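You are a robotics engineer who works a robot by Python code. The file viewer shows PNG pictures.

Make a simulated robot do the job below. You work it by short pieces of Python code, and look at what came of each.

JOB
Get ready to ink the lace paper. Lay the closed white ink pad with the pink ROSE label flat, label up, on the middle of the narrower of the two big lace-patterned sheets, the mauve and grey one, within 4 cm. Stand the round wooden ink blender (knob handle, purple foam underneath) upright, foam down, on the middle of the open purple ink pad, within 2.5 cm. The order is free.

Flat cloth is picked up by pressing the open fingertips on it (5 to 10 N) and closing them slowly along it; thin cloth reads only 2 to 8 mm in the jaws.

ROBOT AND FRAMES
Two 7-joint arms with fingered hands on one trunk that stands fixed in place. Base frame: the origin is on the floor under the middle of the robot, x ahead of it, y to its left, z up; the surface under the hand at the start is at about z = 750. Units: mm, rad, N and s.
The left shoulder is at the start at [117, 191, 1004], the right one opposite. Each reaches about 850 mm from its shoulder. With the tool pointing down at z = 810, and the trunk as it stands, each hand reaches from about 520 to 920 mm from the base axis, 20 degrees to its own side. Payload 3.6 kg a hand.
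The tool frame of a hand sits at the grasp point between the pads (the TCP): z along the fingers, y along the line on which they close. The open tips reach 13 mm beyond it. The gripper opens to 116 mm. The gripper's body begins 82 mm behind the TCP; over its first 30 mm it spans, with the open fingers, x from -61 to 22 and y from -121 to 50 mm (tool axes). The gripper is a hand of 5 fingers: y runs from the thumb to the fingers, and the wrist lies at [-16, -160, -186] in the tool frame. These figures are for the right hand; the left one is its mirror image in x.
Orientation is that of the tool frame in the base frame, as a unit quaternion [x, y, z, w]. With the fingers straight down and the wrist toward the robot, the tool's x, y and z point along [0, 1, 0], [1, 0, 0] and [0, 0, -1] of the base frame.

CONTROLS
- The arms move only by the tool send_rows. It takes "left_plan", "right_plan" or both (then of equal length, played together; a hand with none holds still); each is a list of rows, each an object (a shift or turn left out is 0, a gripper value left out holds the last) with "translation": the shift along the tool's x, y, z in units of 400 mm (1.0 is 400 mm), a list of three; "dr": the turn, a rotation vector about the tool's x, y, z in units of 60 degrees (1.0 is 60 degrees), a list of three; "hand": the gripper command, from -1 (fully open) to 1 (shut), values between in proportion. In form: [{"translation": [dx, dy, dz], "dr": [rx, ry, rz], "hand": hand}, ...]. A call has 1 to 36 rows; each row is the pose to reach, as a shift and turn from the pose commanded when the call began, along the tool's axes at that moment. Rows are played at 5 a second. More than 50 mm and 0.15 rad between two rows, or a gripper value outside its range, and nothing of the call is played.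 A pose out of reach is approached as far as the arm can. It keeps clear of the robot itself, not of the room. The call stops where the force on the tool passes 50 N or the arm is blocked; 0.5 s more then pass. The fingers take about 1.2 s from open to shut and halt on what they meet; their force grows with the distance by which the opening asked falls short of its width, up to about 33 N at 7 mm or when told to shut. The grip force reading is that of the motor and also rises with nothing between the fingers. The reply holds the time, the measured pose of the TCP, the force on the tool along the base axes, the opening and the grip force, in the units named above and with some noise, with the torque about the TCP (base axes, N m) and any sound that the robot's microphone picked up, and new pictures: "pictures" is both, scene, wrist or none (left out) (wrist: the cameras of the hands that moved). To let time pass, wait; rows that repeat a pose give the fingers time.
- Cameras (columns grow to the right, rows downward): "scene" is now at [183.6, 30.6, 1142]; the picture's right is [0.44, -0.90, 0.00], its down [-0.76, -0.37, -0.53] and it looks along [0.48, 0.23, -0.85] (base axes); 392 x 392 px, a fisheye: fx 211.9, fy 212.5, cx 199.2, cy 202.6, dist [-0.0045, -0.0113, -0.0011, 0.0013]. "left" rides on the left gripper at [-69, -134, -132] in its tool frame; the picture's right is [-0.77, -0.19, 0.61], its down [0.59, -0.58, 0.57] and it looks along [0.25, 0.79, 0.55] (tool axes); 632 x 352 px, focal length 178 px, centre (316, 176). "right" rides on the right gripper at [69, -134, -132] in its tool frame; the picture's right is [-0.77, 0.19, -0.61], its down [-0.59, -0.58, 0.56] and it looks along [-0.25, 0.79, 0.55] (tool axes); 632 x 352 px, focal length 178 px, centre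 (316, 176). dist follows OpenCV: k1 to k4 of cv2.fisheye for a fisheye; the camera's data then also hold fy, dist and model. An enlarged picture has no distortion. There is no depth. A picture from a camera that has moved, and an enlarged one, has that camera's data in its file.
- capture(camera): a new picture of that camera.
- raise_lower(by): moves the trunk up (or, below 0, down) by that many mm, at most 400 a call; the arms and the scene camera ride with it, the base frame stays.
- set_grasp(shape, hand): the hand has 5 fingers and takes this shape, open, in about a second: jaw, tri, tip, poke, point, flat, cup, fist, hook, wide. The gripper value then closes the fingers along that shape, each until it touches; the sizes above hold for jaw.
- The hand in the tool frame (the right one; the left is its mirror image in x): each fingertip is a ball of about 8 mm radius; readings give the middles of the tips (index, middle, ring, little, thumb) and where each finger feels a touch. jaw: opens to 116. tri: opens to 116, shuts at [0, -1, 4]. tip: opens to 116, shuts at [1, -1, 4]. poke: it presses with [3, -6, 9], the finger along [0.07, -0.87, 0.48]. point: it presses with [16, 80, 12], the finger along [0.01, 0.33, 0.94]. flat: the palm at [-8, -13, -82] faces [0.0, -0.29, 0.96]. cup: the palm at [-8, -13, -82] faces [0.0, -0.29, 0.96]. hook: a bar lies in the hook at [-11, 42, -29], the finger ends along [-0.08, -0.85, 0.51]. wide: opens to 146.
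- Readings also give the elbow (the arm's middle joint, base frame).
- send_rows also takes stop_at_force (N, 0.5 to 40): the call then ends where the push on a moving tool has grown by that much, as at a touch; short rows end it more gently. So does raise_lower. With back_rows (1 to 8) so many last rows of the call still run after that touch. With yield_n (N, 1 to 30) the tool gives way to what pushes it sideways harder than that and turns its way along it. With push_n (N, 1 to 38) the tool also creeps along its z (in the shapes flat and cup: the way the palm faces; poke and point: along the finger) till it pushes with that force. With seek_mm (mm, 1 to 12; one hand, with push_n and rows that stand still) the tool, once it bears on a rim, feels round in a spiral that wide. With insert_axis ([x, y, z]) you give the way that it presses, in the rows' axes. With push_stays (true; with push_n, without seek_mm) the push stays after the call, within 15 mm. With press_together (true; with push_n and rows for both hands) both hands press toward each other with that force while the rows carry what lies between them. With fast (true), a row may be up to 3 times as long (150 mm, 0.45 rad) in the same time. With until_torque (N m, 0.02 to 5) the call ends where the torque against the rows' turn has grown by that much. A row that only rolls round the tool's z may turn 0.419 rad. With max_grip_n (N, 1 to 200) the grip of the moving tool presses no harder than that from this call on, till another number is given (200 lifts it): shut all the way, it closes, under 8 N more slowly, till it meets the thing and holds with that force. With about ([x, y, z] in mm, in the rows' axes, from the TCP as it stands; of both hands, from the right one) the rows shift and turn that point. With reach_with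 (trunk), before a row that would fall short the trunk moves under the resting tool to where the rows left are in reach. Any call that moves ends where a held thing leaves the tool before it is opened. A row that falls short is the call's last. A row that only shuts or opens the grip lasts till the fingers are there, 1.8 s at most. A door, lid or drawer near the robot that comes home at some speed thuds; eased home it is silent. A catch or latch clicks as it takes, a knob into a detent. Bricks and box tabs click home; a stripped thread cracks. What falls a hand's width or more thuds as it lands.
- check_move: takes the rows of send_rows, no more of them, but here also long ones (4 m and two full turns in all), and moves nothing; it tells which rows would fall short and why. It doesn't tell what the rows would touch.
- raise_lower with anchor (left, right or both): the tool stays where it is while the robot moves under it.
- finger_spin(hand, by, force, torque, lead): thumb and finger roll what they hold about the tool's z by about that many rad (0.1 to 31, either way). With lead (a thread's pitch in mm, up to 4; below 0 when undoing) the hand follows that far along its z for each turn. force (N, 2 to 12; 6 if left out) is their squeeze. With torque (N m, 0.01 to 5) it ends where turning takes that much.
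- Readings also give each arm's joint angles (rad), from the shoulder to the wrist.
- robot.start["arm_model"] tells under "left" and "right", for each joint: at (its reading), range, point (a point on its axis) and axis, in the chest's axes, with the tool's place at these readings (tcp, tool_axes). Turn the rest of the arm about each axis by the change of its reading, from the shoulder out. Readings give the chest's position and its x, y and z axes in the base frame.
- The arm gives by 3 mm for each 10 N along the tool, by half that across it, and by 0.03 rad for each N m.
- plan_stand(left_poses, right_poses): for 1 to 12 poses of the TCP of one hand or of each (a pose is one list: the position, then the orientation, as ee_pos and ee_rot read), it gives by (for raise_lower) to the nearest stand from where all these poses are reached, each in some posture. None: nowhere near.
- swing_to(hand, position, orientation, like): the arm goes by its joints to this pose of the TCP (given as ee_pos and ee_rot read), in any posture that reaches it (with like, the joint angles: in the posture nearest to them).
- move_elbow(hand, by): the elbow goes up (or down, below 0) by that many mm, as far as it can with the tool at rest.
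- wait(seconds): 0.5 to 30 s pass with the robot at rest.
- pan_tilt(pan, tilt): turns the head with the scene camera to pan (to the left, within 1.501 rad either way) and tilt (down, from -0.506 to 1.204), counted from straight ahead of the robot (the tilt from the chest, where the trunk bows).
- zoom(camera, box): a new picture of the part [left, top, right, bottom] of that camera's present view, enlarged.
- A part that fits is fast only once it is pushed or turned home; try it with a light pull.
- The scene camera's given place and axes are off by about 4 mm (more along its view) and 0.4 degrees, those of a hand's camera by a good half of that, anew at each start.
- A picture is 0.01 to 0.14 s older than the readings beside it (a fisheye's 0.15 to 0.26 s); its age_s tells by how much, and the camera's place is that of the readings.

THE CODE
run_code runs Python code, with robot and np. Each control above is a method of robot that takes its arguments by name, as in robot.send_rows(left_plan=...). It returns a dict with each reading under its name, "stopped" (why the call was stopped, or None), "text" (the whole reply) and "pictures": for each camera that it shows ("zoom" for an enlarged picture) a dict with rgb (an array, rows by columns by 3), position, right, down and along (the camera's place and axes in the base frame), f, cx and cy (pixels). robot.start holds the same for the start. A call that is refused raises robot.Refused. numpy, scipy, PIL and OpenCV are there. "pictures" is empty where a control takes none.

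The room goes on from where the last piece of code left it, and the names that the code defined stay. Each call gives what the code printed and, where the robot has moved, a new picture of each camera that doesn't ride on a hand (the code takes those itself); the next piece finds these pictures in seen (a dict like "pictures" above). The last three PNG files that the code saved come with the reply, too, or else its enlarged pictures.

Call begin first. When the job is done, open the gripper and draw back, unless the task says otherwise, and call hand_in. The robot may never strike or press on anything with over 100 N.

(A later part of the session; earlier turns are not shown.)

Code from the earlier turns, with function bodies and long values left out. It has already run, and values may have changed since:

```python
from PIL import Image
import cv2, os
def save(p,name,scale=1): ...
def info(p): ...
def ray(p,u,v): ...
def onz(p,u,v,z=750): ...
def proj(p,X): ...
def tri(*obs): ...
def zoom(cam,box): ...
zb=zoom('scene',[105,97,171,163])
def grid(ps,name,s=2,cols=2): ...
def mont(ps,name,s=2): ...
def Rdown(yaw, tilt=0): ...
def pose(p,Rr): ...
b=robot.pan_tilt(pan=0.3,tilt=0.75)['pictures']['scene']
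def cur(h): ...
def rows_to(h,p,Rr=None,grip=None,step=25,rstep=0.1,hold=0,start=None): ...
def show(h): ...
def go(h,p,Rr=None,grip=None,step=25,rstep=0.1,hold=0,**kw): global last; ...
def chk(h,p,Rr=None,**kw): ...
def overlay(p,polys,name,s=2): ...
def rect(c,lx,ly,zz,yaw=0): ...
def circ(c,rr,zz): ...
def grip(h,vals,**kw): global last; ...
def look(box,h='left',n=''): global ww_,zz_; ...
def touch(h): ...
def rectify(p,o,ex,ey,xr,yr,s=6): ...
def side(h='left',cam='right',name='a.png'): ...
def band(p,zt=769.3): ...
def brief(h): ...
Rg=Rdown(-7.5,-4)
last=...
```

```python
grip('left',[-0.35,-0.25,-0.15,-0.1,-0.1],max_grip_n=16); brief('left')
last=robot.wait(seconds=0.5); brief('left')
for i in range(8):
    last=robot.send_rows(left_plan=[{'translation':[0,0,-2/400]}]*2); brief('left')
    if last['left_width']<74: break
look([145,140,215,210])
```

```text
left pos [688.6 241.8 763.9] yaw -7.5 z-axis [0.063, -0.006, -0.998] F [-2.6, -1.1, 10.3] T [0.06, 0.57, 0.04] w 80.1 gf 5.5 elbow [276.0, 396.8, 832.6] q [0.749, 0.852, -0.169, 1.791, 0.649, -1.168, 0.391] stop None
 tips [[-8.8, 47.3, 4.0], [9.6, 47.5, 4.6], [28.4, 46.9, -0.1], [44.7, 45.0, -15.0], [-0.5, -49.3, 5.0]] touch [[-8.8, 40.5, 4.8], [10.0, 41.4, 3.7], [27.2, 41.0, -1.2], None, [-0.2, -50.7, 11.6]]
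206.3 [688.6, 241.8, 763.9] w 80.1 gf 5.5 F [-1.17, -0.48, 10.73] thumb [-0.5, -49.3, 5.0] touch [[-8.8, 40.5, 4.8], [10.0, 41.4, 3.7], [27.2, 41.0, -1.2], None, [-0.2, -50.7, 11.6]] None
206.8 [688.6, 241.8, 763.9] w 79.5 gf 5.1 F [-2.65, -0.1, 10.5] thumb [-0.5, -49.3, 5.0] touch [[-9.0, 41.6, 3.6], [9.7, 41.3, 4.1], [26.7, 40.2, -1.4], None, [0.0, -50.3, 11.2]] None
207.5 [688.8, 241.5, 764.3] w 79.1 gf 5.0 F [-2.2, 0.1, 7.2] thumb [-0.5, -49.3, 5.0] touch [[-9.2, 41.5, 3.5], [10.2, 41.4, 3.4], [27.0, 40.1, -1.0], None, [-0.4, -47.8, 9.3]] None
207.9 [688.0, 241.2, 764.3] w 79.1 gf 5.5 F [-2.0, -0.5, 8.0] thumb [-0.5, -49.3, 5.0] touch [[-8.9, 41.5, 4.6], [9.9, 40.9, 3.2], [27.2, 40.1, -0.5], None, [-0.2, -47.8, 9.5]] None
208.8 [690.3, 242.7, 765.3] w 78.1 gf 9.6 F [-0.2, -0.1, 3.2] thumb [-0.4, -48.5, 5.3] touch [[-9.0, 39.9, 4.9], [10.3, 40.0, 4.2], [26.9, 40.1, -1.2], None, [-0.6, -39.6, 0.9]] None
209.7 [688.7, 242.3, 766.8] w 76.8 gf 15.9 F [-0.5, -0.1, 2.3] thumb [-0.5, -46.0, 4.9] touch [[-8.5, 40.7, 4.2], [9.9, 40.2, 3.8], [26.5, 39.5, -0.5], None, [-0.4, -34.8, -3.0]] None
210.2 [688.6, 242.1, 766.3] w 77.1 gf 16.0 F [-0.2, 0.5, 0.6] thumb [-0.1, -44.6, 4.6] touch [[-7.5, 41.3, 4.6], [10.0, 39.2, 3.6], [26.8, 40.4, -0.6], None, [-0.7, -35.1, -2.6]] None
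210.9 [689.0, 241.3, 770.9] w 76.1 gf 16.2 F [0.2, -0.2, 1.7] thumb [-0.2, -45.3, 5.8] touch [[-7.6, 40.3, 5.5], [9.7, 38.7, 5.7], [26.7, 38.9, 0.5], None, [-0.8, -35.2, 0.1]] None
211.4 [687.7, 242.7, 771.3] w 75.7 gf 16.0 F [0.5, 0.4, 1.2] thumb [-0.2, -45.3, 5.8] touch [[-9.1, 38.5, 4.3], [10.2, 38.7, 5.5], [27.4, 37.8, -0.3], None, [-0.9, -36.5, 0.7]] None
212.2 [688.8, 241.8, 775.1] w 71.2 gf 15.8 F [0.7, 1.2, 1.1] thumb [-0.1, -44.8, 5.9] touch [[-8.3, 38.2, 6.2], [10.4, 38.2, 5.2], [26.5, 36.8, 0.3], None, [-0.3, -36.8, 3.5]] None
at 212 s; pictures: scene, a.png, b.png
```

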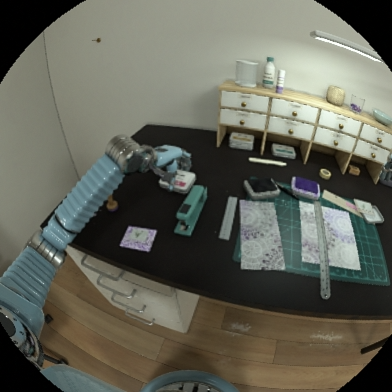

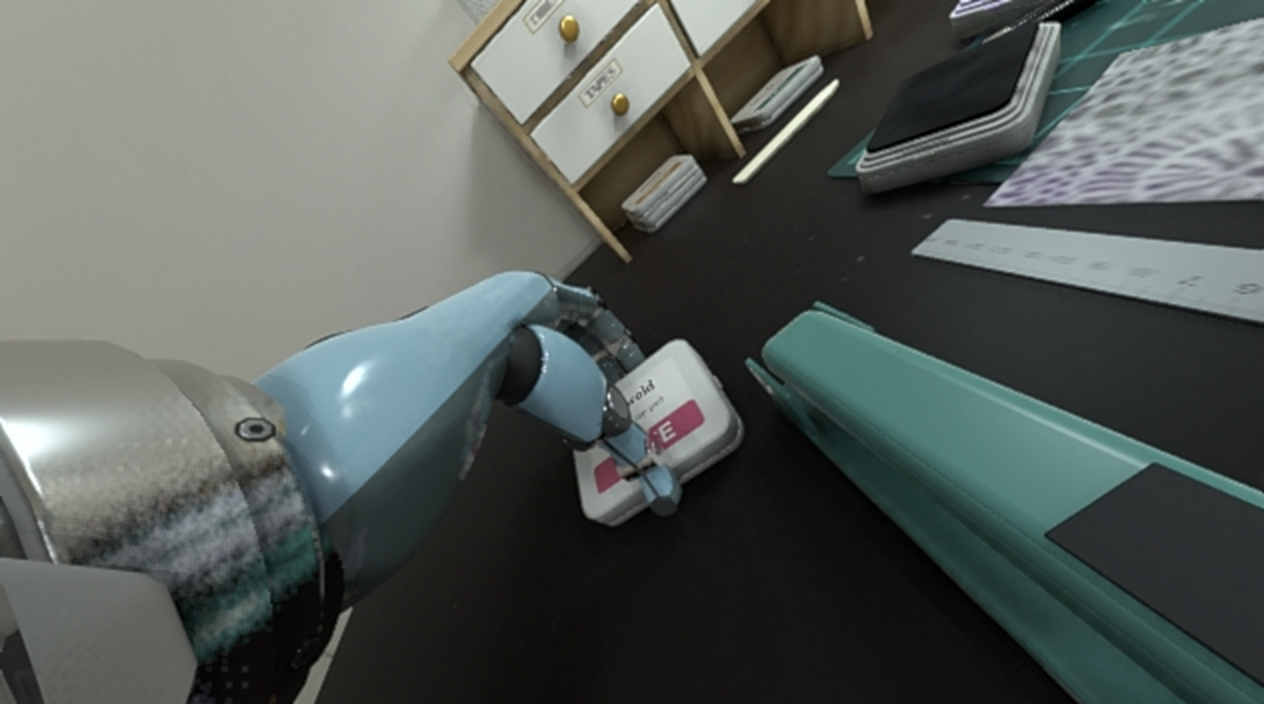

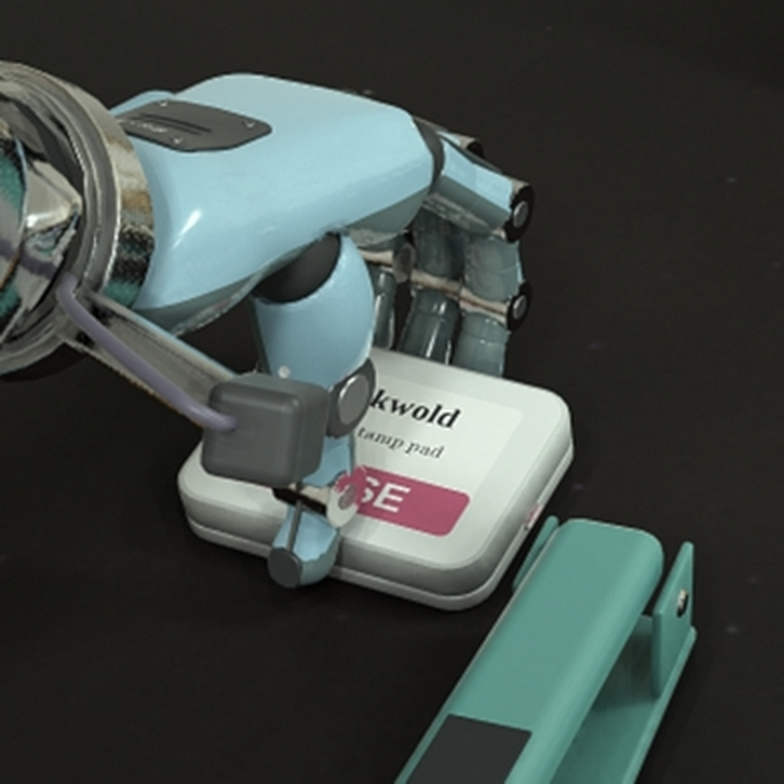

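```python
last=robot.send_rows(left_plan=[{'translation':[0,0,d/400]} for d in (1.5,3,4)],max_grip_n=2); brief('left')
grip('left',[-0.25,-0.35,-0.45,-0.7,-0.7]); brief('left')
go('left',[689,241,870],Rdown(-7.5),step=15)
chk('left',[600,330,900],Rdown(-45))
go('left',[600,330,900],Rdown(-45),step=12,rstep=0.06,hold=1); print(last['chest position'])
last=robot.set_grasp(shape='tri',hand='left')
grip('left',[0.6,0.6],max_grip_n=200)
def side2(h='left',name='a.png'):
    p,Rr=cur(h);M=Rr.as_matrix()
    s=robot.capture(camera='scene')['pictures']['scene']; c=fproj(s,p+[0,0,30])
    zz=zoom('scene',[c[0]-35,c[1]-35,c[0]+35,c[1]+35])
    Image.fromarray(rectify(zz,p,M[:,1],M[:,2],(-85,85),(-95,35))).save(name); return zz
def fproj(p,X):
    q=np.array(X,float)-np.array(p['position']); q=np.array([q@np.array(p[k]) for k in('right','down','along')])
    K=np.array([[p['f'],0,p['cx']],[0,p['fy'],p['cy']],[0,0,1.]])
    return cv2.fisheye.distortPoints((q[:2]/q[2]).reshape(1,1,2),K,np.array(p['dist'],float))[0,0]
zz=side2(); save(zz,'b.png',2)
```

```text
213.2 [688.6, 241.8, 773.5] w 72.9 gf 2.2 F [-0.4, -0.3, 5.0] thumb [0.3, -45.4, 5.2] touch [[-9.0, 37.5, 5.3], [10.3, 38.5, 4.5], [27.8, 36.9, 0.9], None, [-1.0, -36.9, 2.3]] None
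left pos [689.1 241.8 774. ] yaw -7.8 z-axis [0.069, -0.009, -0.998] F [1.0, 0.3, -0.5] T [-0.01, -0.02, 0.01] w 97.9 gf 0.0 elbow [281.1, 397.3, 832.8] q [0.759, 0.86, -0.161, 1.801, 0.658, -1.183, 0.393] stop None
 tips [[-9.2, 57.3, 4.2], [9.9, 57.6, 4.7], [28.6, 57.6, 0.2], [43.9, 60.8, -17.7], [0.0, -59.1, 6.2]] touch None
215.8 [689.1, 241.8, 774.0] w 97.9 gf 0.0 F [-0.05, 0.3, 0.25] thumb [0.0, -59.1, 6.2] touch None None
left pos [689.9 241.1 865.6] yaw -7.3 z-axis [-0.001, 0.004, -1.0] F [0.4, 0.5, -0.1] T [0.02, -0.01, -0.02] w 97.9 gf 0.0 elbow [324.7, 396.7, 891.4] q [0.995, 0.93, -0.148, 1.775, 0.805, -1.445, 0.403] stop None
every row is in reach
left fingertips at the last pose, as now bent (base frame): [[633.0, 283.0, 895.0], [646.0, 296.0, 894.0], [660.0, 308.0, 899.0], [673.0, 318.0, 916.0], [557.0, 372.0, 893.0]]
left pos [597.5 330.3 898.4] yaw -45.2 z-axis [0.003, -0.003, -1.0] F [0.0, -0.3, 0.0] T [-0.02, 0.01, 0.05] w 98.0 gf 0.1 elbow [260.7, 455.1, 916.7] q [0.791, 1.136, 0.232, 1.553, 1.578, -1.541, -0.515] stop None
[82.2, 0.4, 1008.5]
left pos [597.3 329.9 898.1] yaw -44.8 z-axis [0.003, -0.003, -1.0] F [0.4, 0.2, -0.5] T [0.03, 0.02, -0.02] w 22.5 gf 0.0 elbow [260.5, 453.6, 911.0] q [0.789, 1.136, 0.232, 1.557, 1.576, -1.539, -0.511] stop None
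 tips [[-9.8, 19.3, 5.1], [9.3, 18.9, 4.4], [24.0, -27.0, -50.6], [36.2, -28.2, -60.7], [-0.5, -19.4, 4.8]] touch None
at 223 s; pictures: scene, a.png, b.png
```

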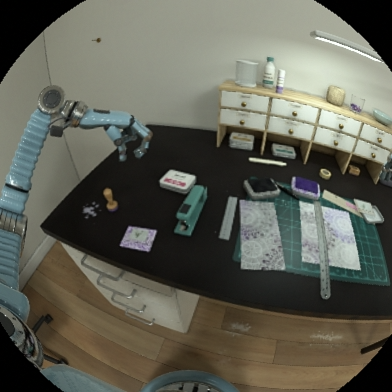

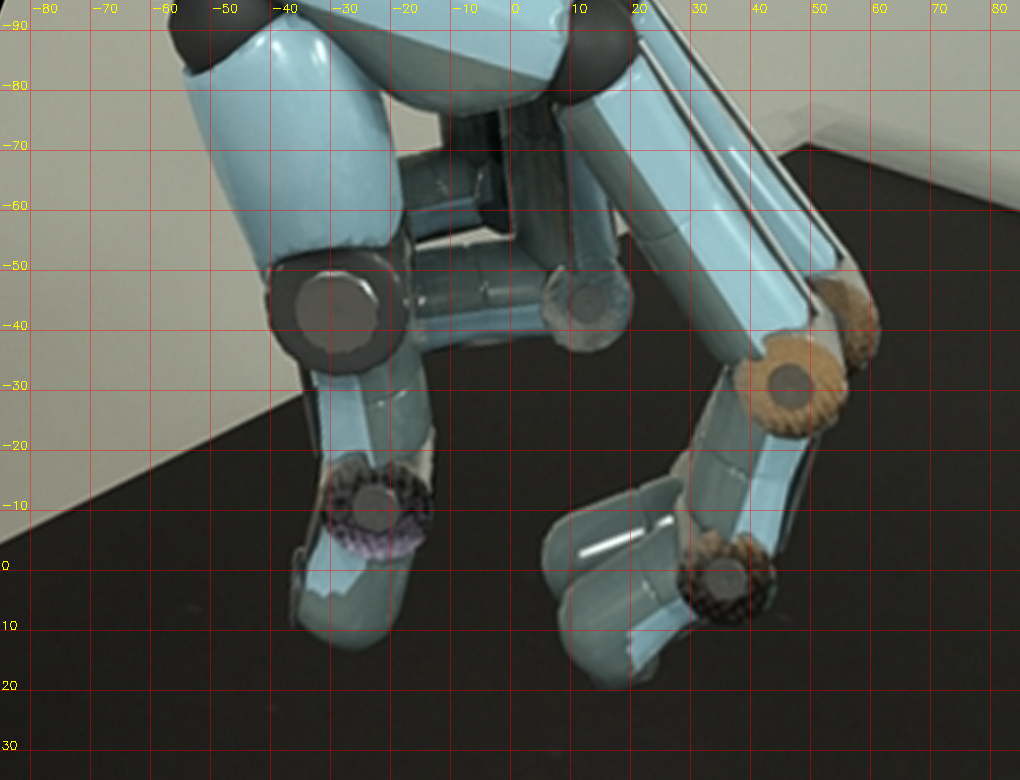

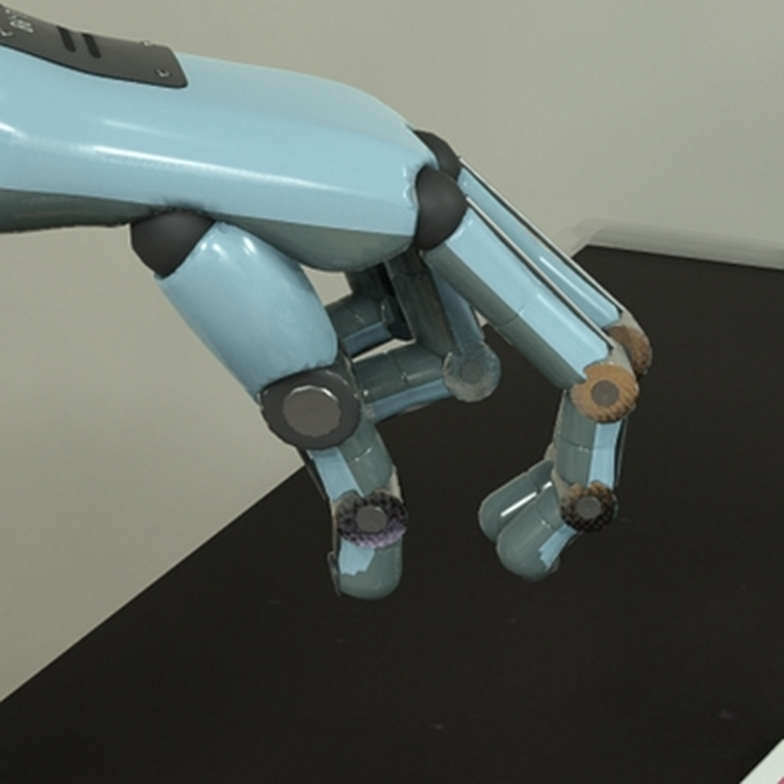

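```python
grip('left',[0.0,0.0])
go('left',[540,430,890],Rdown(10),step=12,rstep=0.06,hold=2); print(last['chest position'])
l=robot.capture(camera='left')['pictures']['left']; save(l,'a.png',2)
B=np.array([532,393,785.])
c=proj(l,B);print(c)
zlb=zoom('left',[c[0]-45,c[1]-45,c[0]+45,min(352,c[1]+45)]); 
s=robot.capture(camera='scene')['pictures']['scene']; c=fproj(s,B)
zsb=zoom('scene',[c[0]-25,c[1]-25,c[0]+25,c[1]+25])
def prof(p,B):
    d=B-np.array(p['position']);d[2]=0;d/=np.linalg.norm(d);ex=np.array([d[1],-d[0],0]);print('ex',np.round(ex,3).tolist())
    return rectify(p,[B[0],B[1],750],ex,[0,0,-1],(-35,35),(-90,25),s=7)
Image.fromarray(np.hstack([prof(zb,B),prof(zsb,B),prof(zlb,B)])).save('b.png'); save(zlb,'c.png',2)
```

```text
left pos [597.3 329.8 898.1] yaw -44.8 z-axis [0.003, -0.003, -1.0] F [-0.3, -0.4, -0.2] T [0.01, -0.01, 0.01] w 57.1 gf 0.1 elbow [260.5, 453.6, 911.0] q [0.789, 1.136, 0.232, 1.557, 1.576, -1.539, -0.511] stop None
 tips [[-9.2, 36.6, 4.8], [9.0, 36.6, 5.2], [24.0, -27.0, -50.6], [36.2, -28.2, -60.7], [-0.6, -36.6, 5.0]] touch None
left pos [544.4 430.3 890.2] yaw 9.8 z-axis [0.003, 0.003, -1.0] F [-0.5, -0.9, 0.0] T [0.01, 0.0, 0.03] w 56.9 gf 0.1 elbow [165.1, 485.3, 898.3] q [0.326, 1.192, 0.546, 2.044, 1.004, -1.506, 0.445] stop None
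[82.3, 0.4, 1008.5]
[390.2 243.1]
ex [0.721, -0.693, 0.0]
ex [0.743, -0.669, 0.0]
ex [0.45, -0.893, 0.0]
at 228 s; pictures: scene, a.png, b.png, c.png
```

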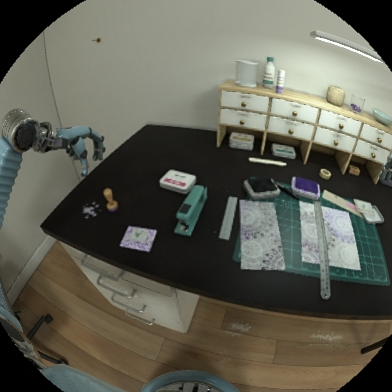

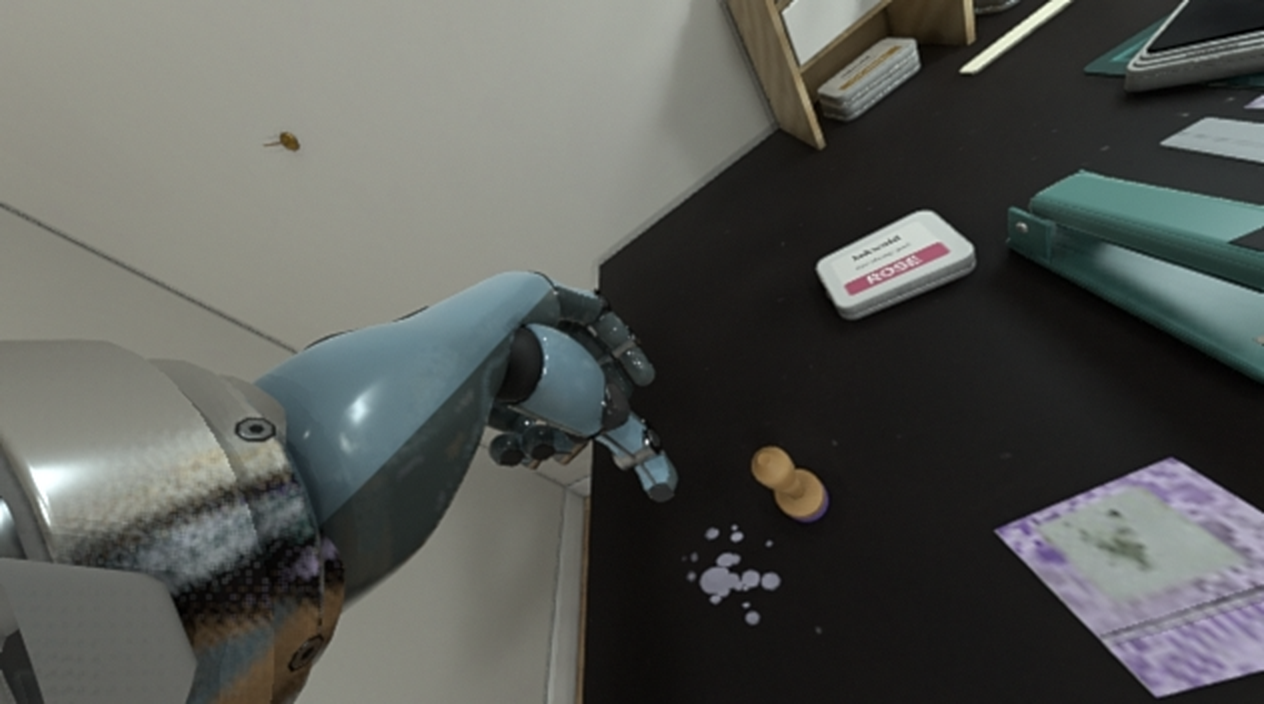

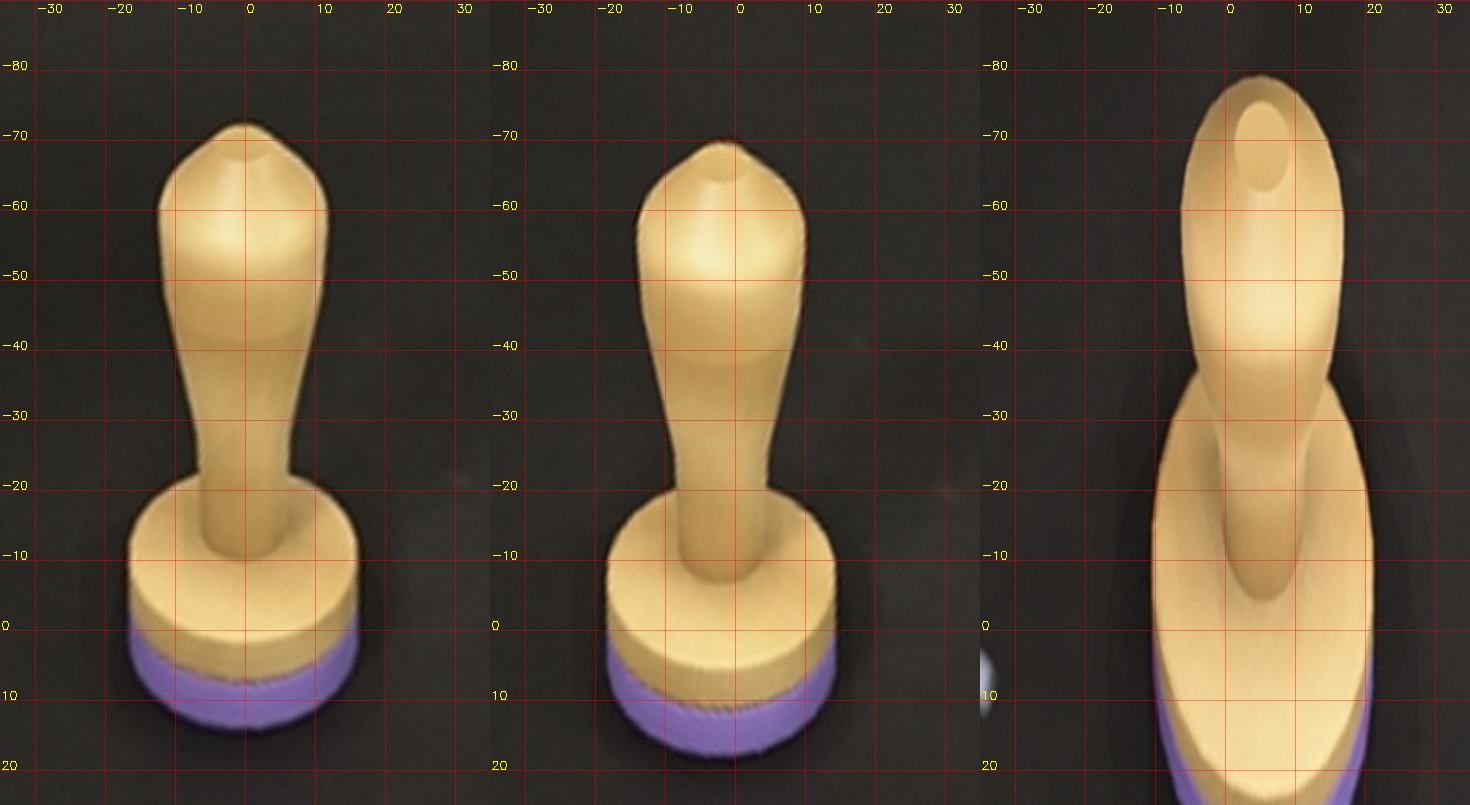

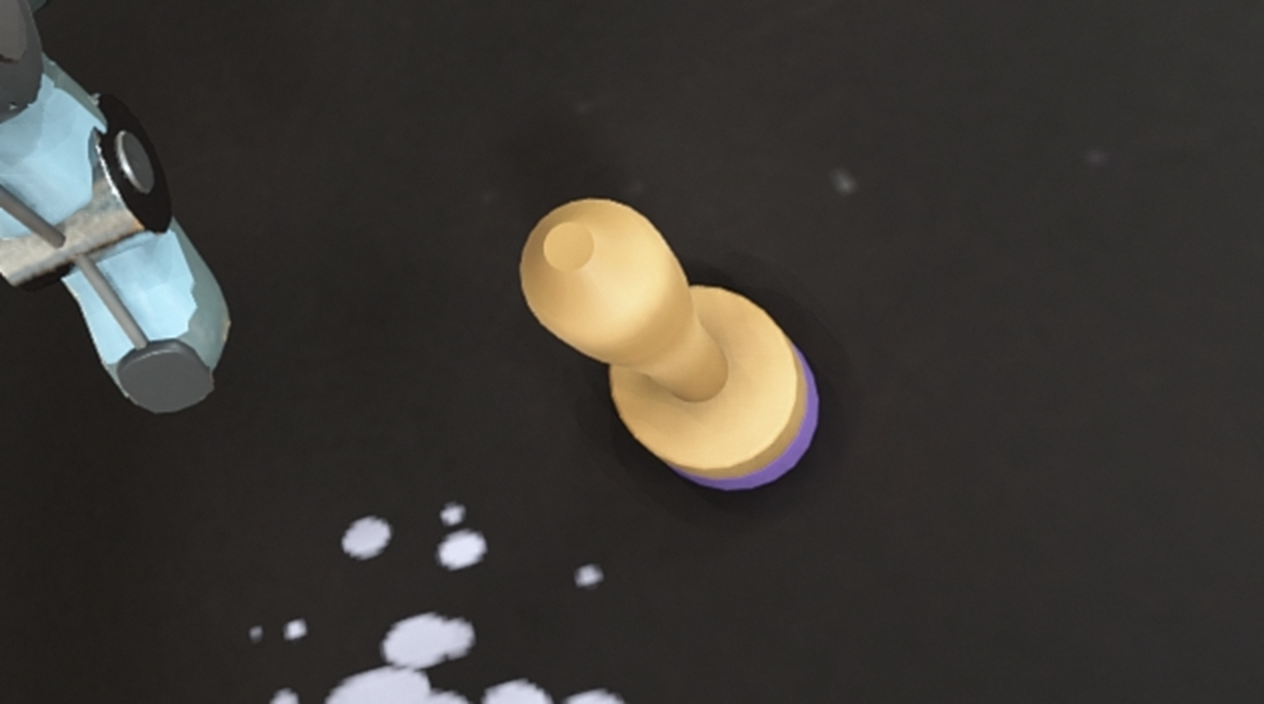

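```python
def chk2(h,p,Rr):
    o=robot.check_move(**{h+'_plan':rows_to(h,p,Rr,step=45,rstep=0.14)}); t=o['text']
    print(h,p,'|',t.split('\n'+h+' fingertips')[0][:330].replace('\n',' / '))
for yaw in (-15,-30): chk2('left',[793,-166,835],Rdown(yaw))
for yaw in (0,10,-15): chk2('right',[793,-166,835],Rdown(yaw))
for spot in ([470,90,810],[560,105,810],[450,100,810],[730,110,810]):
    for yaw in (-20,-40): print(yaw,end=' ');chk2('left',spot,Rdown(yaw))
    for yaw in (25,45): print(yaw,end=' ');chk2('right',spot,Rdown(yaw))
```

```text
left [793, -166, 835] | every row is in reach
left [793, -166, 835] | every row is in reach
right [793, -166, 835] | every row is in reach
right [793, -166, 835] | every row is in reach
right [793, -166, 835] | every row is in reach
-20 left [470, 90, 810] | left hand would fall short: row 8 (row 8: joint 1, 4 at its end (1 is at the shoulder); short by 24.0 mm and 0.035 rad; the last pose is in reach with the trunk moved by 50.0 mm; with reach_with the robot looks for a place from which the rows are in reach)
-40 left [470, 90, 810] | every row is in reach
25 right [470, 90, 810] | every row is in reach
45 right [470, 90, 810] | every row is in reach
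-20 left [560, 105, 810] | every row is in reach
-40 left [560, 105, 810] | every row is in reach
25 right [560, 105, 810] | every row is in reach
45 right [560, 105, 810] | every row is in reach
-20 left [450, 100, 810] | left hand would fall short: row 6, 7, 8 (row 6: joint 1, 4 at its end (1 is at the shoulder); short by 12.0 mm and 0.017 rad; the last pose is in reach with the trunk moved by 50.0 mm; with reach_with the robot looks for a place from which the rows are in reach)
-40 left [450, 100, 810] | every row is in reach
25 right [450, 100, 810] | right hand would fall short: row 7, 8, 9, 10 (row 7: joint 1, 2 at its end (1 is at the shoulder); short by 13.0 mm and 0.0 rad; another posture of the arm reaches the last pose; with reach_with the robot looks for a place from which the rows are in reach)
45 right [450, 100, 810] | every row is in reach
-20 left [730, 110, 810] | every row is in reach
-40 left [730, 110, 810] | every row is in reach
25 right [730, 110, 810] | every row is in reach
45 right [730, 110, 810] | every row is in reach
at 228 s; pictures: scene
```

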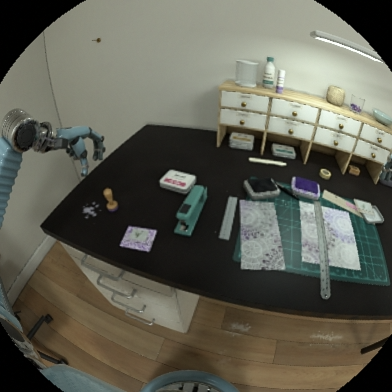

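```python
a2=robot.pan_tilt(pan=-1.4,tilt=0.8)['pictures']['scene']; b2=robot.pan_tilt(pan=1.4,tilt=0.8)['pictures']['scene']
mont([a2,b2],'a.png',2)
last=robot.pan_tilt(pan=0.35,tilt=0.8)
for p_,yaw in (([400,-480,950],-30),([350,-500,930],-45),([400,-420,950],-20),([300,-560,930],-60)):
    chk2('right',p_,Rdown(yaw))
```

```text
cell 784 784
right [400, -480, 950] | every row is in reach
right [350, -500, 930] | every row is in reach
right [400, -420, 950] | every row is in reach
right [300, -560, 930] | every row is in reach
at 235 s; pictures: scene, a.png
```

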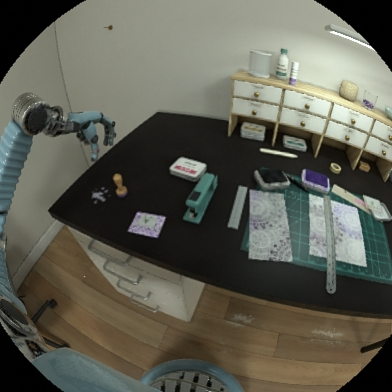

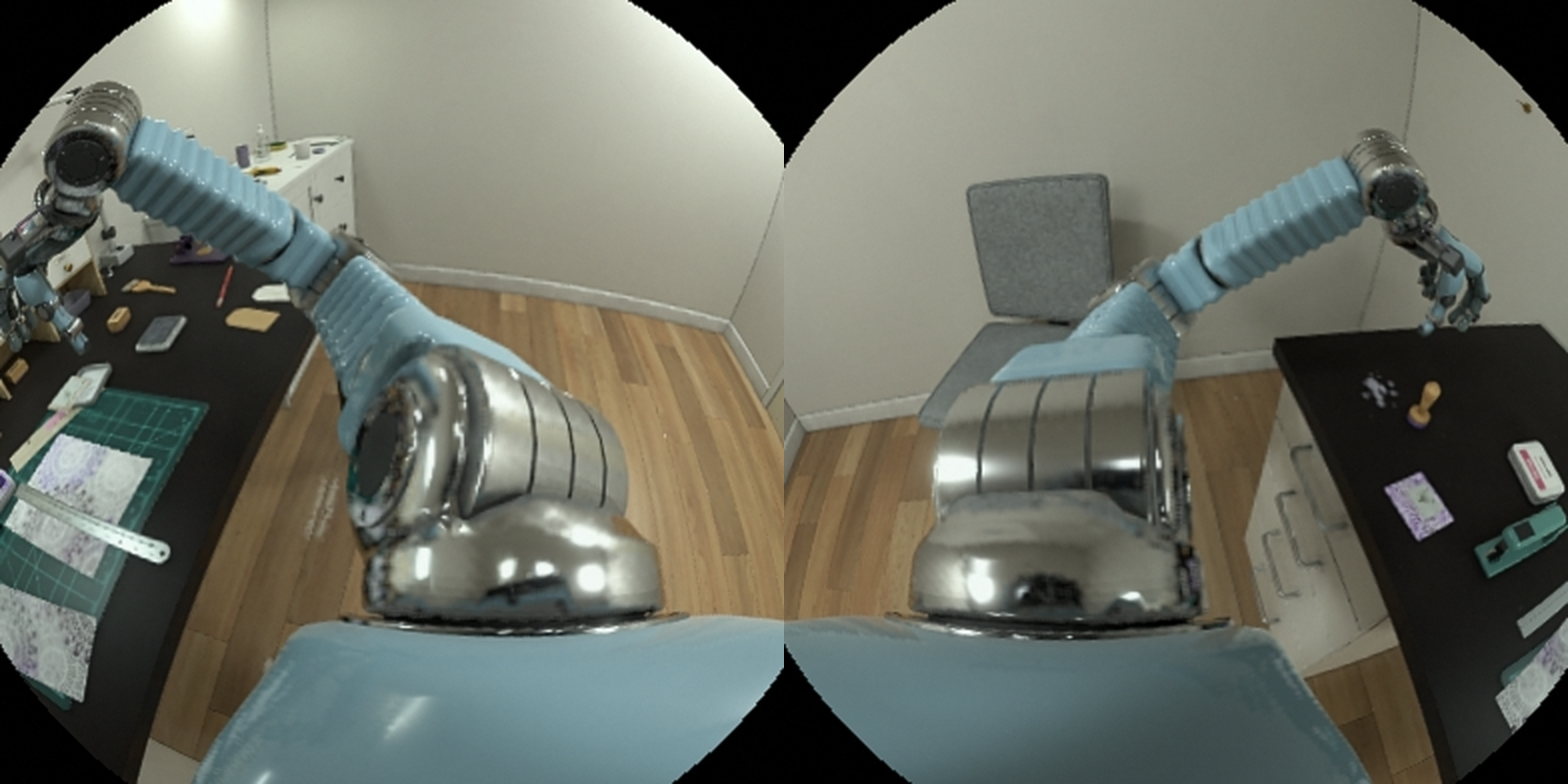

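```python
go('right',[380,-560,920],Rdown(-45),step=15,rstep=0.06,hold=1); print(last['chest position'])
grip('left',[-0.1,-0.1])
go('left',[532,389.5,850],Rdown(0),step=10,rstep=0.05,hold=3)
last=robot.wait(seconds=0.5); show('left'); touch('left')
z850=zoom('left',[290,160,400,270]); save(z850,'a.png',2)
p,Rr=cur('left')
pol=[circ([534,389],4,820),circ([534,389],16,750)]+[[p+Rr.apply(t)] for t in last['left_fingertips']]
overlay(z850,pol,'a.png')
```

```text
right pos [ 379.5 -558.   918.5] yaw -45.1 z-axis [0.003, 0.003, -1.0] F [-0.4, -0.7, 0.3] T [0.0, -0.03, -0.02] w 115.9 gf 0.2 elbow [35.5, -484.6, 912.7] q [-0.218, 1.141, 1.169, 2.201, 0.932, -1.74, 0.724] stop None
[82.0, 0.2, 1008.6]
left pos [543.8 430.1 891.1] yaw 9.8 z-axis [0.004, 0.005, -1.0] F [0.3, 0.2, -0.2] T [0.01, 0.01, 0.01] w 63.6 gf 0.0 elbow [161.2, 483.7, 902.9] q [0.318, 1.199, 0.548, 2.044, 1.011, -1.499, 0.449] stop None
 tips [[-9.7, 39.8, 5.0], [9.3, 39.8, 5.2], [24.0, -27.0, -50.6], [36.2, -28.2, -60.7], [0.1, -40.1, 4.8]] touch None
left pos [530.1 389.5 850.4] yaw -0.0 z-axis [-0.008, -0.003, -1.0] F [0.2, -0.4, -0.3] T [0.05, 0.02, 0.02] w 63.6 gf 0.1 elbow [142.4, 475.8, 873.1] q [0.241, 1.108, 0.538, 2.126, 1.059, -1.428, 0.335] stop None
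left pos [530.2 389.6 850.5] yaw -0.0 z-axis [-0.008, -0.003, -1.0] F [-0.8, -1.0, 0.3] T [0.0, 0.01, 0.01] w 63.6 gf 0.0 elbow [142.4, 475.8, 873.1] q [0.241, 1.108, 0.538, 2.126, 1.059, -1.428, 0.335] stop None
 tips [[-9.7, 39.8, 5.0], [9.3, 39.8, 5.2], [24.0, -27.0, -50.6], [36.2, -28.2, -60.7], [0.1, -40.1, 4.8]] touch None
at 243 s; pictures: scene, a.png
```

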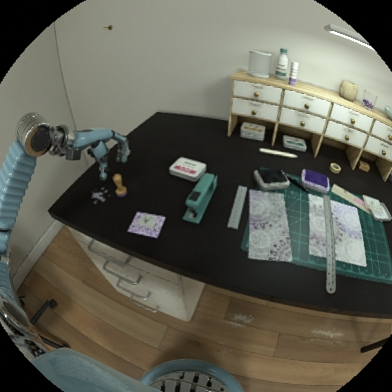

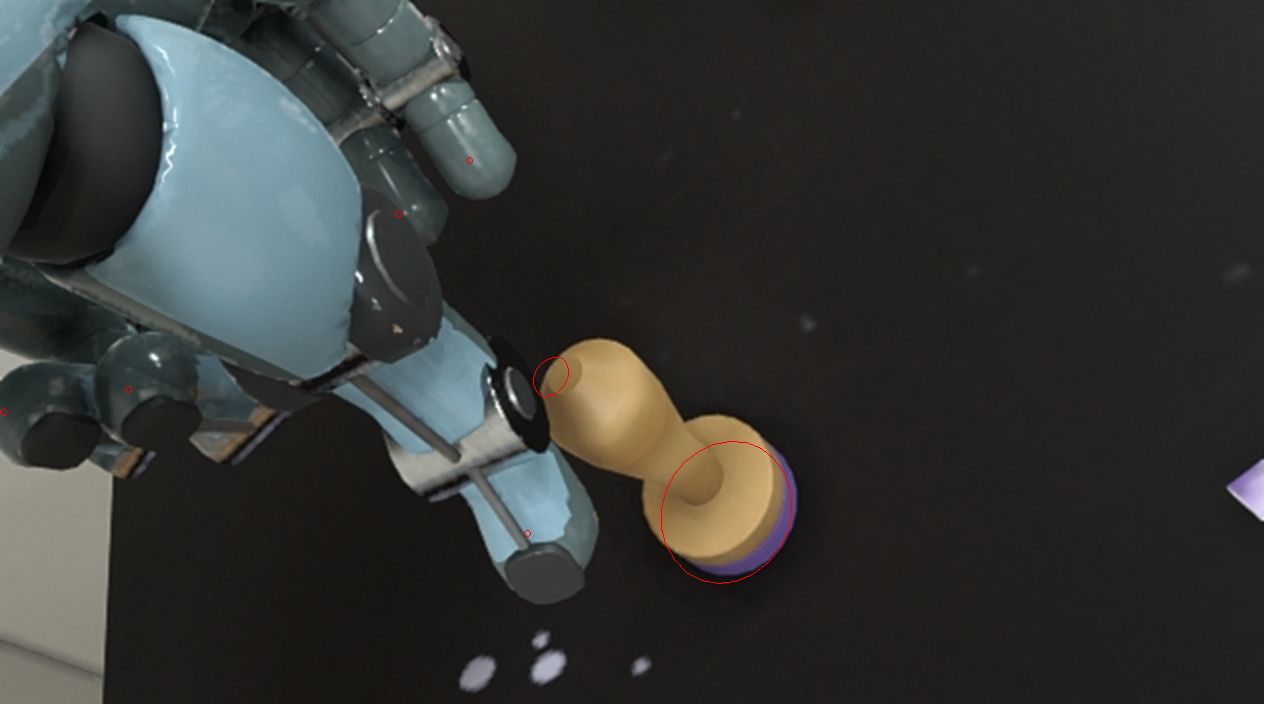

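```python
go('left',[532,389.5,810],Rdown(0),step=5,stop_at_force=3,hold=2); touch('left')
grip('left',[0.1,0.25,0.4,0.4])
z810=zoom('left',[280,150,390,260]); save(z810,'a.png',2)
s=robot.capture(camera='scene')['pictures']['scene']; c=fproj(s,[534,389,800])
zs_=zoom('scene',[c[0]-28,c[1]-28,c[0]+28,c[1]+28]); save(zs_,'b.png',2)
```

```text
left pos [531.  389.  807.9] yaw 0.0 z-axis [-0.001, 0.001, -1.0] F [1.0, -0.1, 0.6] T [-0.02, 0.0, 0.0] w 63.6 gf 0.1 elbow [129.5, 464.9, 848.6] q [0.18, 1.026, 0.485, 2.133, 0.969, -1.339, 0.302] stop None
 tips [[-9.7, 39.8, 5.0], [9.3, 39.8, 5.2], [24.0, -27.0, -50.6], [36.2, -28.2, -60.7], [0.1, -40.1, 4.8]] touch None
left pos [531.  389.1 808.2] yaw 0.0 z-axis [-0.001, 0.001, -1.0] F [-0.7, 0.5, 0.2] T [-0.03, -0.01, -0.02] w 35.7 gf 0.1 elbow [129.5, 464.9, 848.6] q [0.182, 1.028, 0.485, 2.133, 0.969, -1.339, 0.302] stop None
 tips [[-9.1, 24.4, 5.3], [9.2, 25.4, 4.3], [25.2, -26.1, -50.6], [36.2, -28.2, -60.7], [0.4, -26.9, 3.2]] touch None
at 247 s; pictures: scene, a.png, b.png
```

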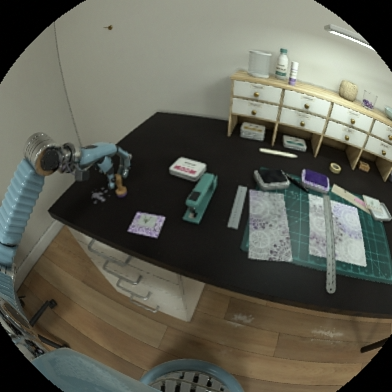

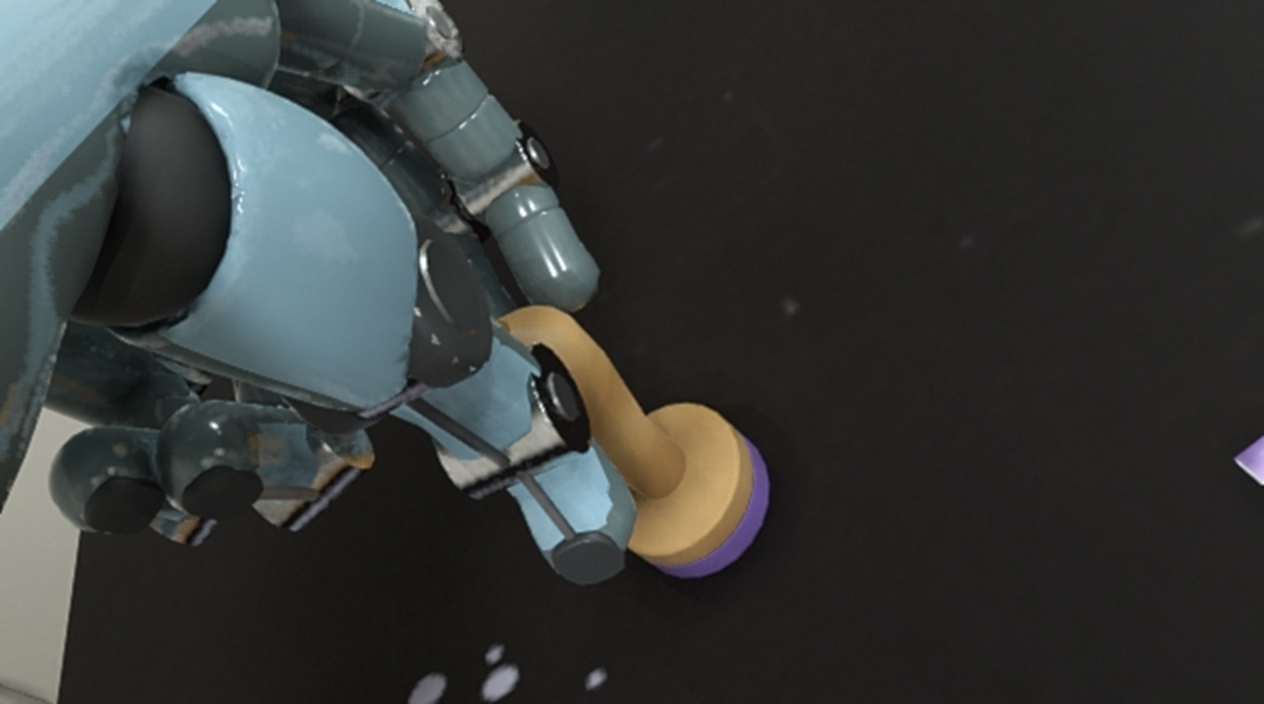

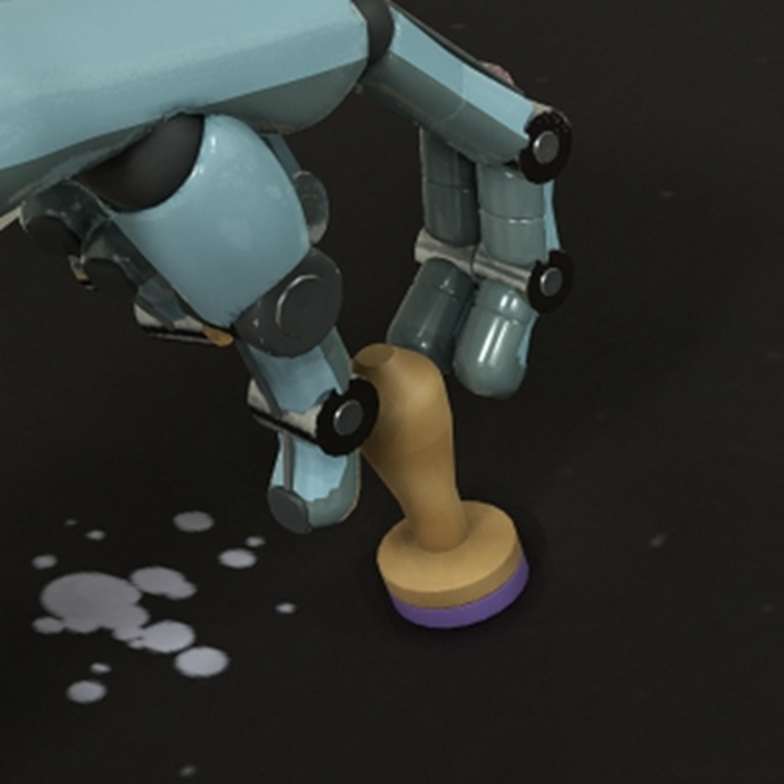

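```python
last=robot.send_rows(left_plan=[{'translation':[0,1/400,-1.5/400]}]*2); brief('left')
grip('left',[0.48,0.55,0.62,0.7,0.8,0.8],max_grip_n=8)
def lookb(h,P,names=('a.png','b.png')):
    global zw_,zs_
    w=robot.capture(camera=h)['pictures'][h]; c=proj(w,P)
    zw_=zoom(h,[c[0]-50,c[1]-50,c[0]+50,min(352,c[1]+50)]); save(zw_,names[0],2)
    s=robot.capture(camera='scene')['pictures']['scene']; c=fproj(s,P)
    zs_=zoom('scene',[c[0]-28,c[1]-28,c[0]+28,c[1]+28]); save(zs_,names[1],2)
lookb('left',[534,389,795],('c.png','c.png'))
last=robot.send_rows(left_plan=[{'translation':[0,0,-d/400]} for d in (2,5,9,14,20,20,20)]); brief('left')
lookb('left',[534,389,815])
```

```text
247.6 [532.7, 388.4, 809.2] w 35.8 gf 0.0 F [0.0, -0.6, -0.3] thumb [0.4, -26.9, 3.2] touch None None
left pos [532.7 388.4 809.1] yaw 0.0 z-axis [-0.001, 0.001, -1.0] F [-1.1, 0.2, 0.2] T [0.01, 0.01, 0.0] w 12.4 gf 6.5 elbow [130.8, 464.1, 848.3] q [0.183, 1.03, 0.485, 2.133, 0.97, -1.34, 0.302] stop None
 tips [[-10.3, 15.5, 5.0], [9.1, 14.1, 4.0], [25.4, -27.4, -62.5], [38.1, -27.1, -71.8], [-0.7, -14.8, 3.2]] touch [[-5.8, 9.5, 2.9], [5.9, 9.4, 2.7], None, None, [0.3, -8.9, 2.8]]
252.2 [534.4, 388.6, 831.1] w 13.2 gf 6.5 F [-0.24, 0.41, -0.28] thumb [-0.1, -15.9, 3.1] touch [[-6.3, 9.4, 3.2], [6.8, 9.0, 2.6], None, None, [-0.5, -8.9, 1.6]] None
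at 252 s; pictures: scene, c.png, a.png, b.png
```

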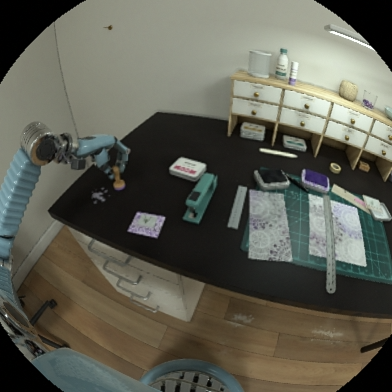

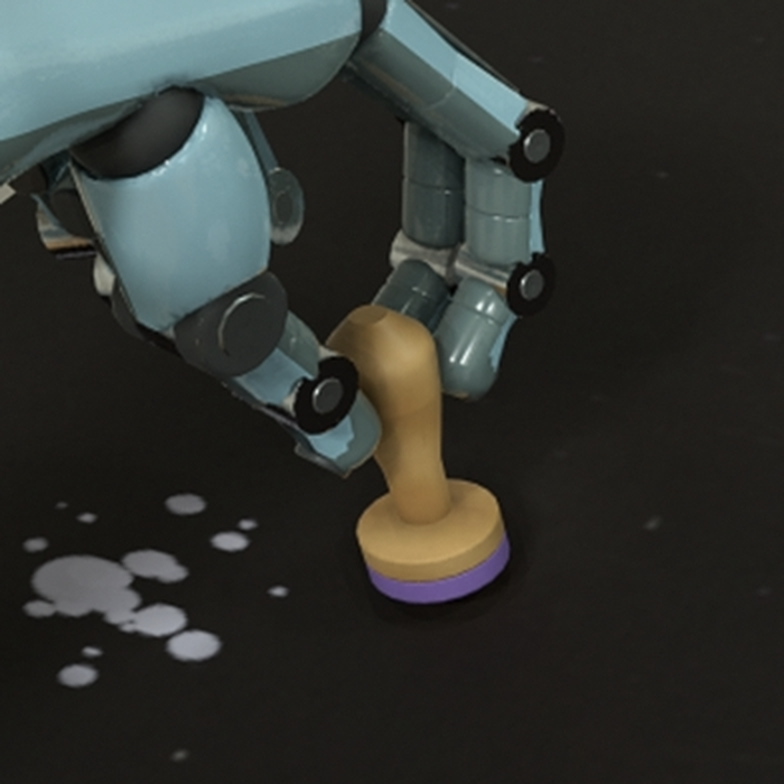

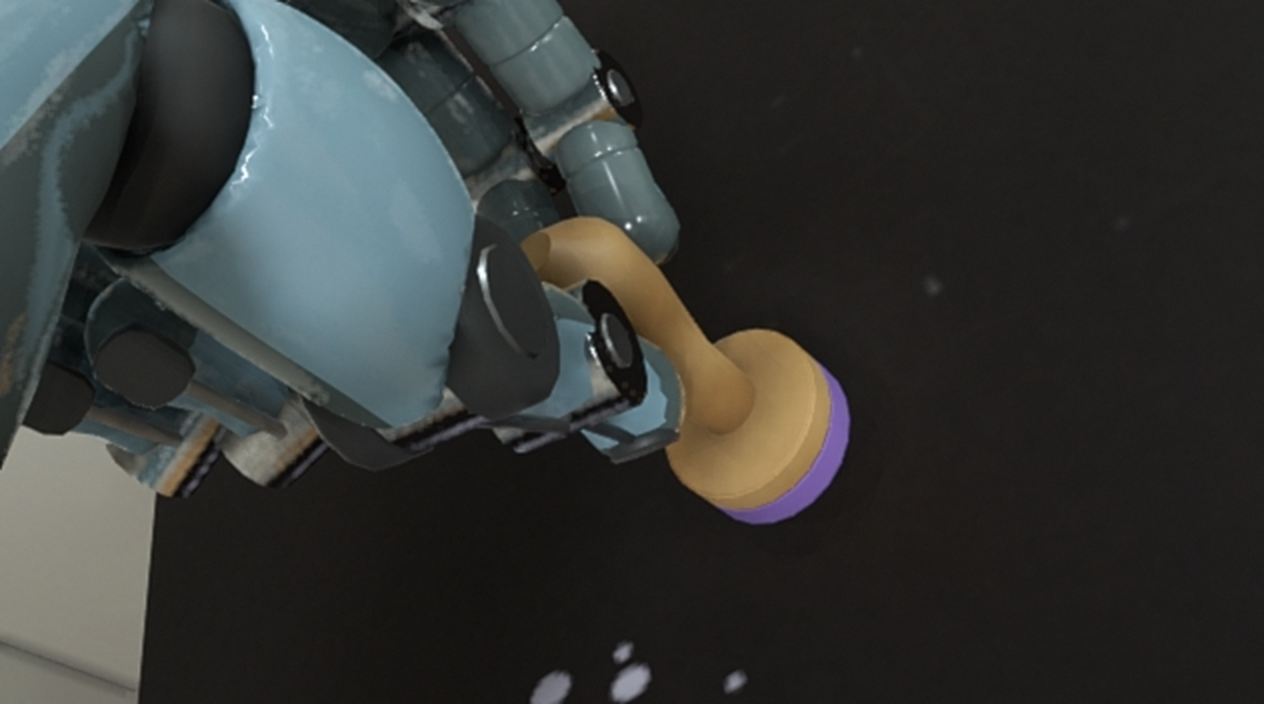

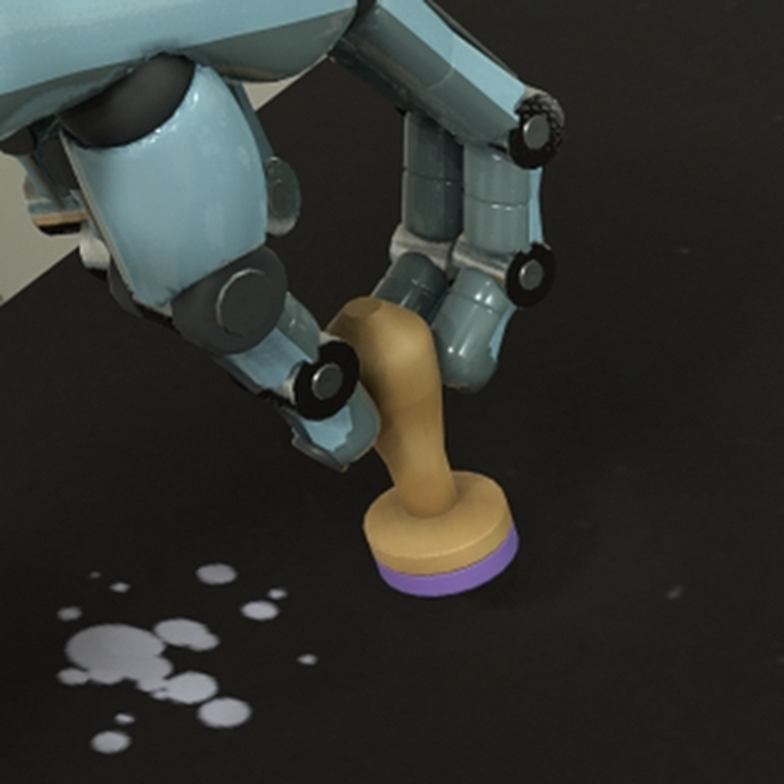

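```python
print('black pad',[onz(b,u/3,v/3,765) for u,v in [(730,545),(757,585),(838,572)]])
go('left',[540,385,895],Rdown(0),step=10); brief('left')
go('left',[735,118,895],Rdown(-15),step=14,hold=1); brief('left'); print(last['chest position'])
go('left',[735,118,825],Rdown(-15),step=8,hold=2); brief('left'); print(last['chest position'])
lookb('left',[735,118,805])
```

```text
black pad [array([740.4,  46.5, 765. ]), array([684.7,  11.5, 765. ]), array([732.3, -70.2, 765. ])]
left pos [537.6 385.3 893.6] yaw 0.0 z-axis [0.007, -0.001, -1.0] F [-0.2, -0.2, -0.4] T [0.0, 0.0, -0.02] w 12.7 gf 5.1 elbow [164.5, 482.5, 899.2] q [0.332, 1.197, 0.541, 2.1, 1.124, -1.482, 0.379] stop None
254.0 [537.6, 385.3, 893.6] w 12.7 gf 5.1 F [-0.2, -0.2, -0.4] thumb [0.1, -15.3, 3.5] touch [[-6.3, 9.5, 3.2], [6.1, 9.5, 2.7], None, None, [1.0, -9.6, 3.2]] None
left pos [735.3 117.9 895.9] yaw -15.1 z-axis [-0.004, 0.002, -1.0] F [-0.5, -0.5, -0.5] T [0.01, 0.0, -0.02] w 12.7 gf 5.3 elbow [392.4, 326.7, 934.6] q [1.319, 0.782, -0.419, 1.564, 0.806, -1.41, 0.435] stop None
259.5 [735.3, 117.9, 895.9] w 12.7 gf 5.3 F [-0.5, -0.5, -0.5] thumb [0.1, -15.3, 3.5] touch [[-6.0, 10.2, 2.7], [6.3, 8.7, 3.4], None, None, [-0.3, -8.6, 2.9]] None
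[82.3, 0.0, 1008.5]
left pos [734.6 118.6 825.2] yaw -15.0 z-axis [-0.002, -0.007, -1.0] F [-0.1, -0.4, 0.9] T [-0.04, 0.01, -0.01] w 12.7 gf 5.5 elbow [372.4, 334.4, 892.7] q [1.176, 0.754, -0.443, 1.587, 0.728, -1.283, 0.445] stop None
261.8 [734.6, 118.6, 825.2] w 12.7 gf 5.5 F [-0.38, 0.18, -0.17] thumb [0.4, -15.8, 2.9] touch [[-6.0, 10.3, 2.9], [5.9, 8.4, 3.0], None, None, [0.2, -8.5, 2.4]] None
[82.2, 0.0, 1008.5]
at 262 s; pictures: scene, a.png, b.png
```

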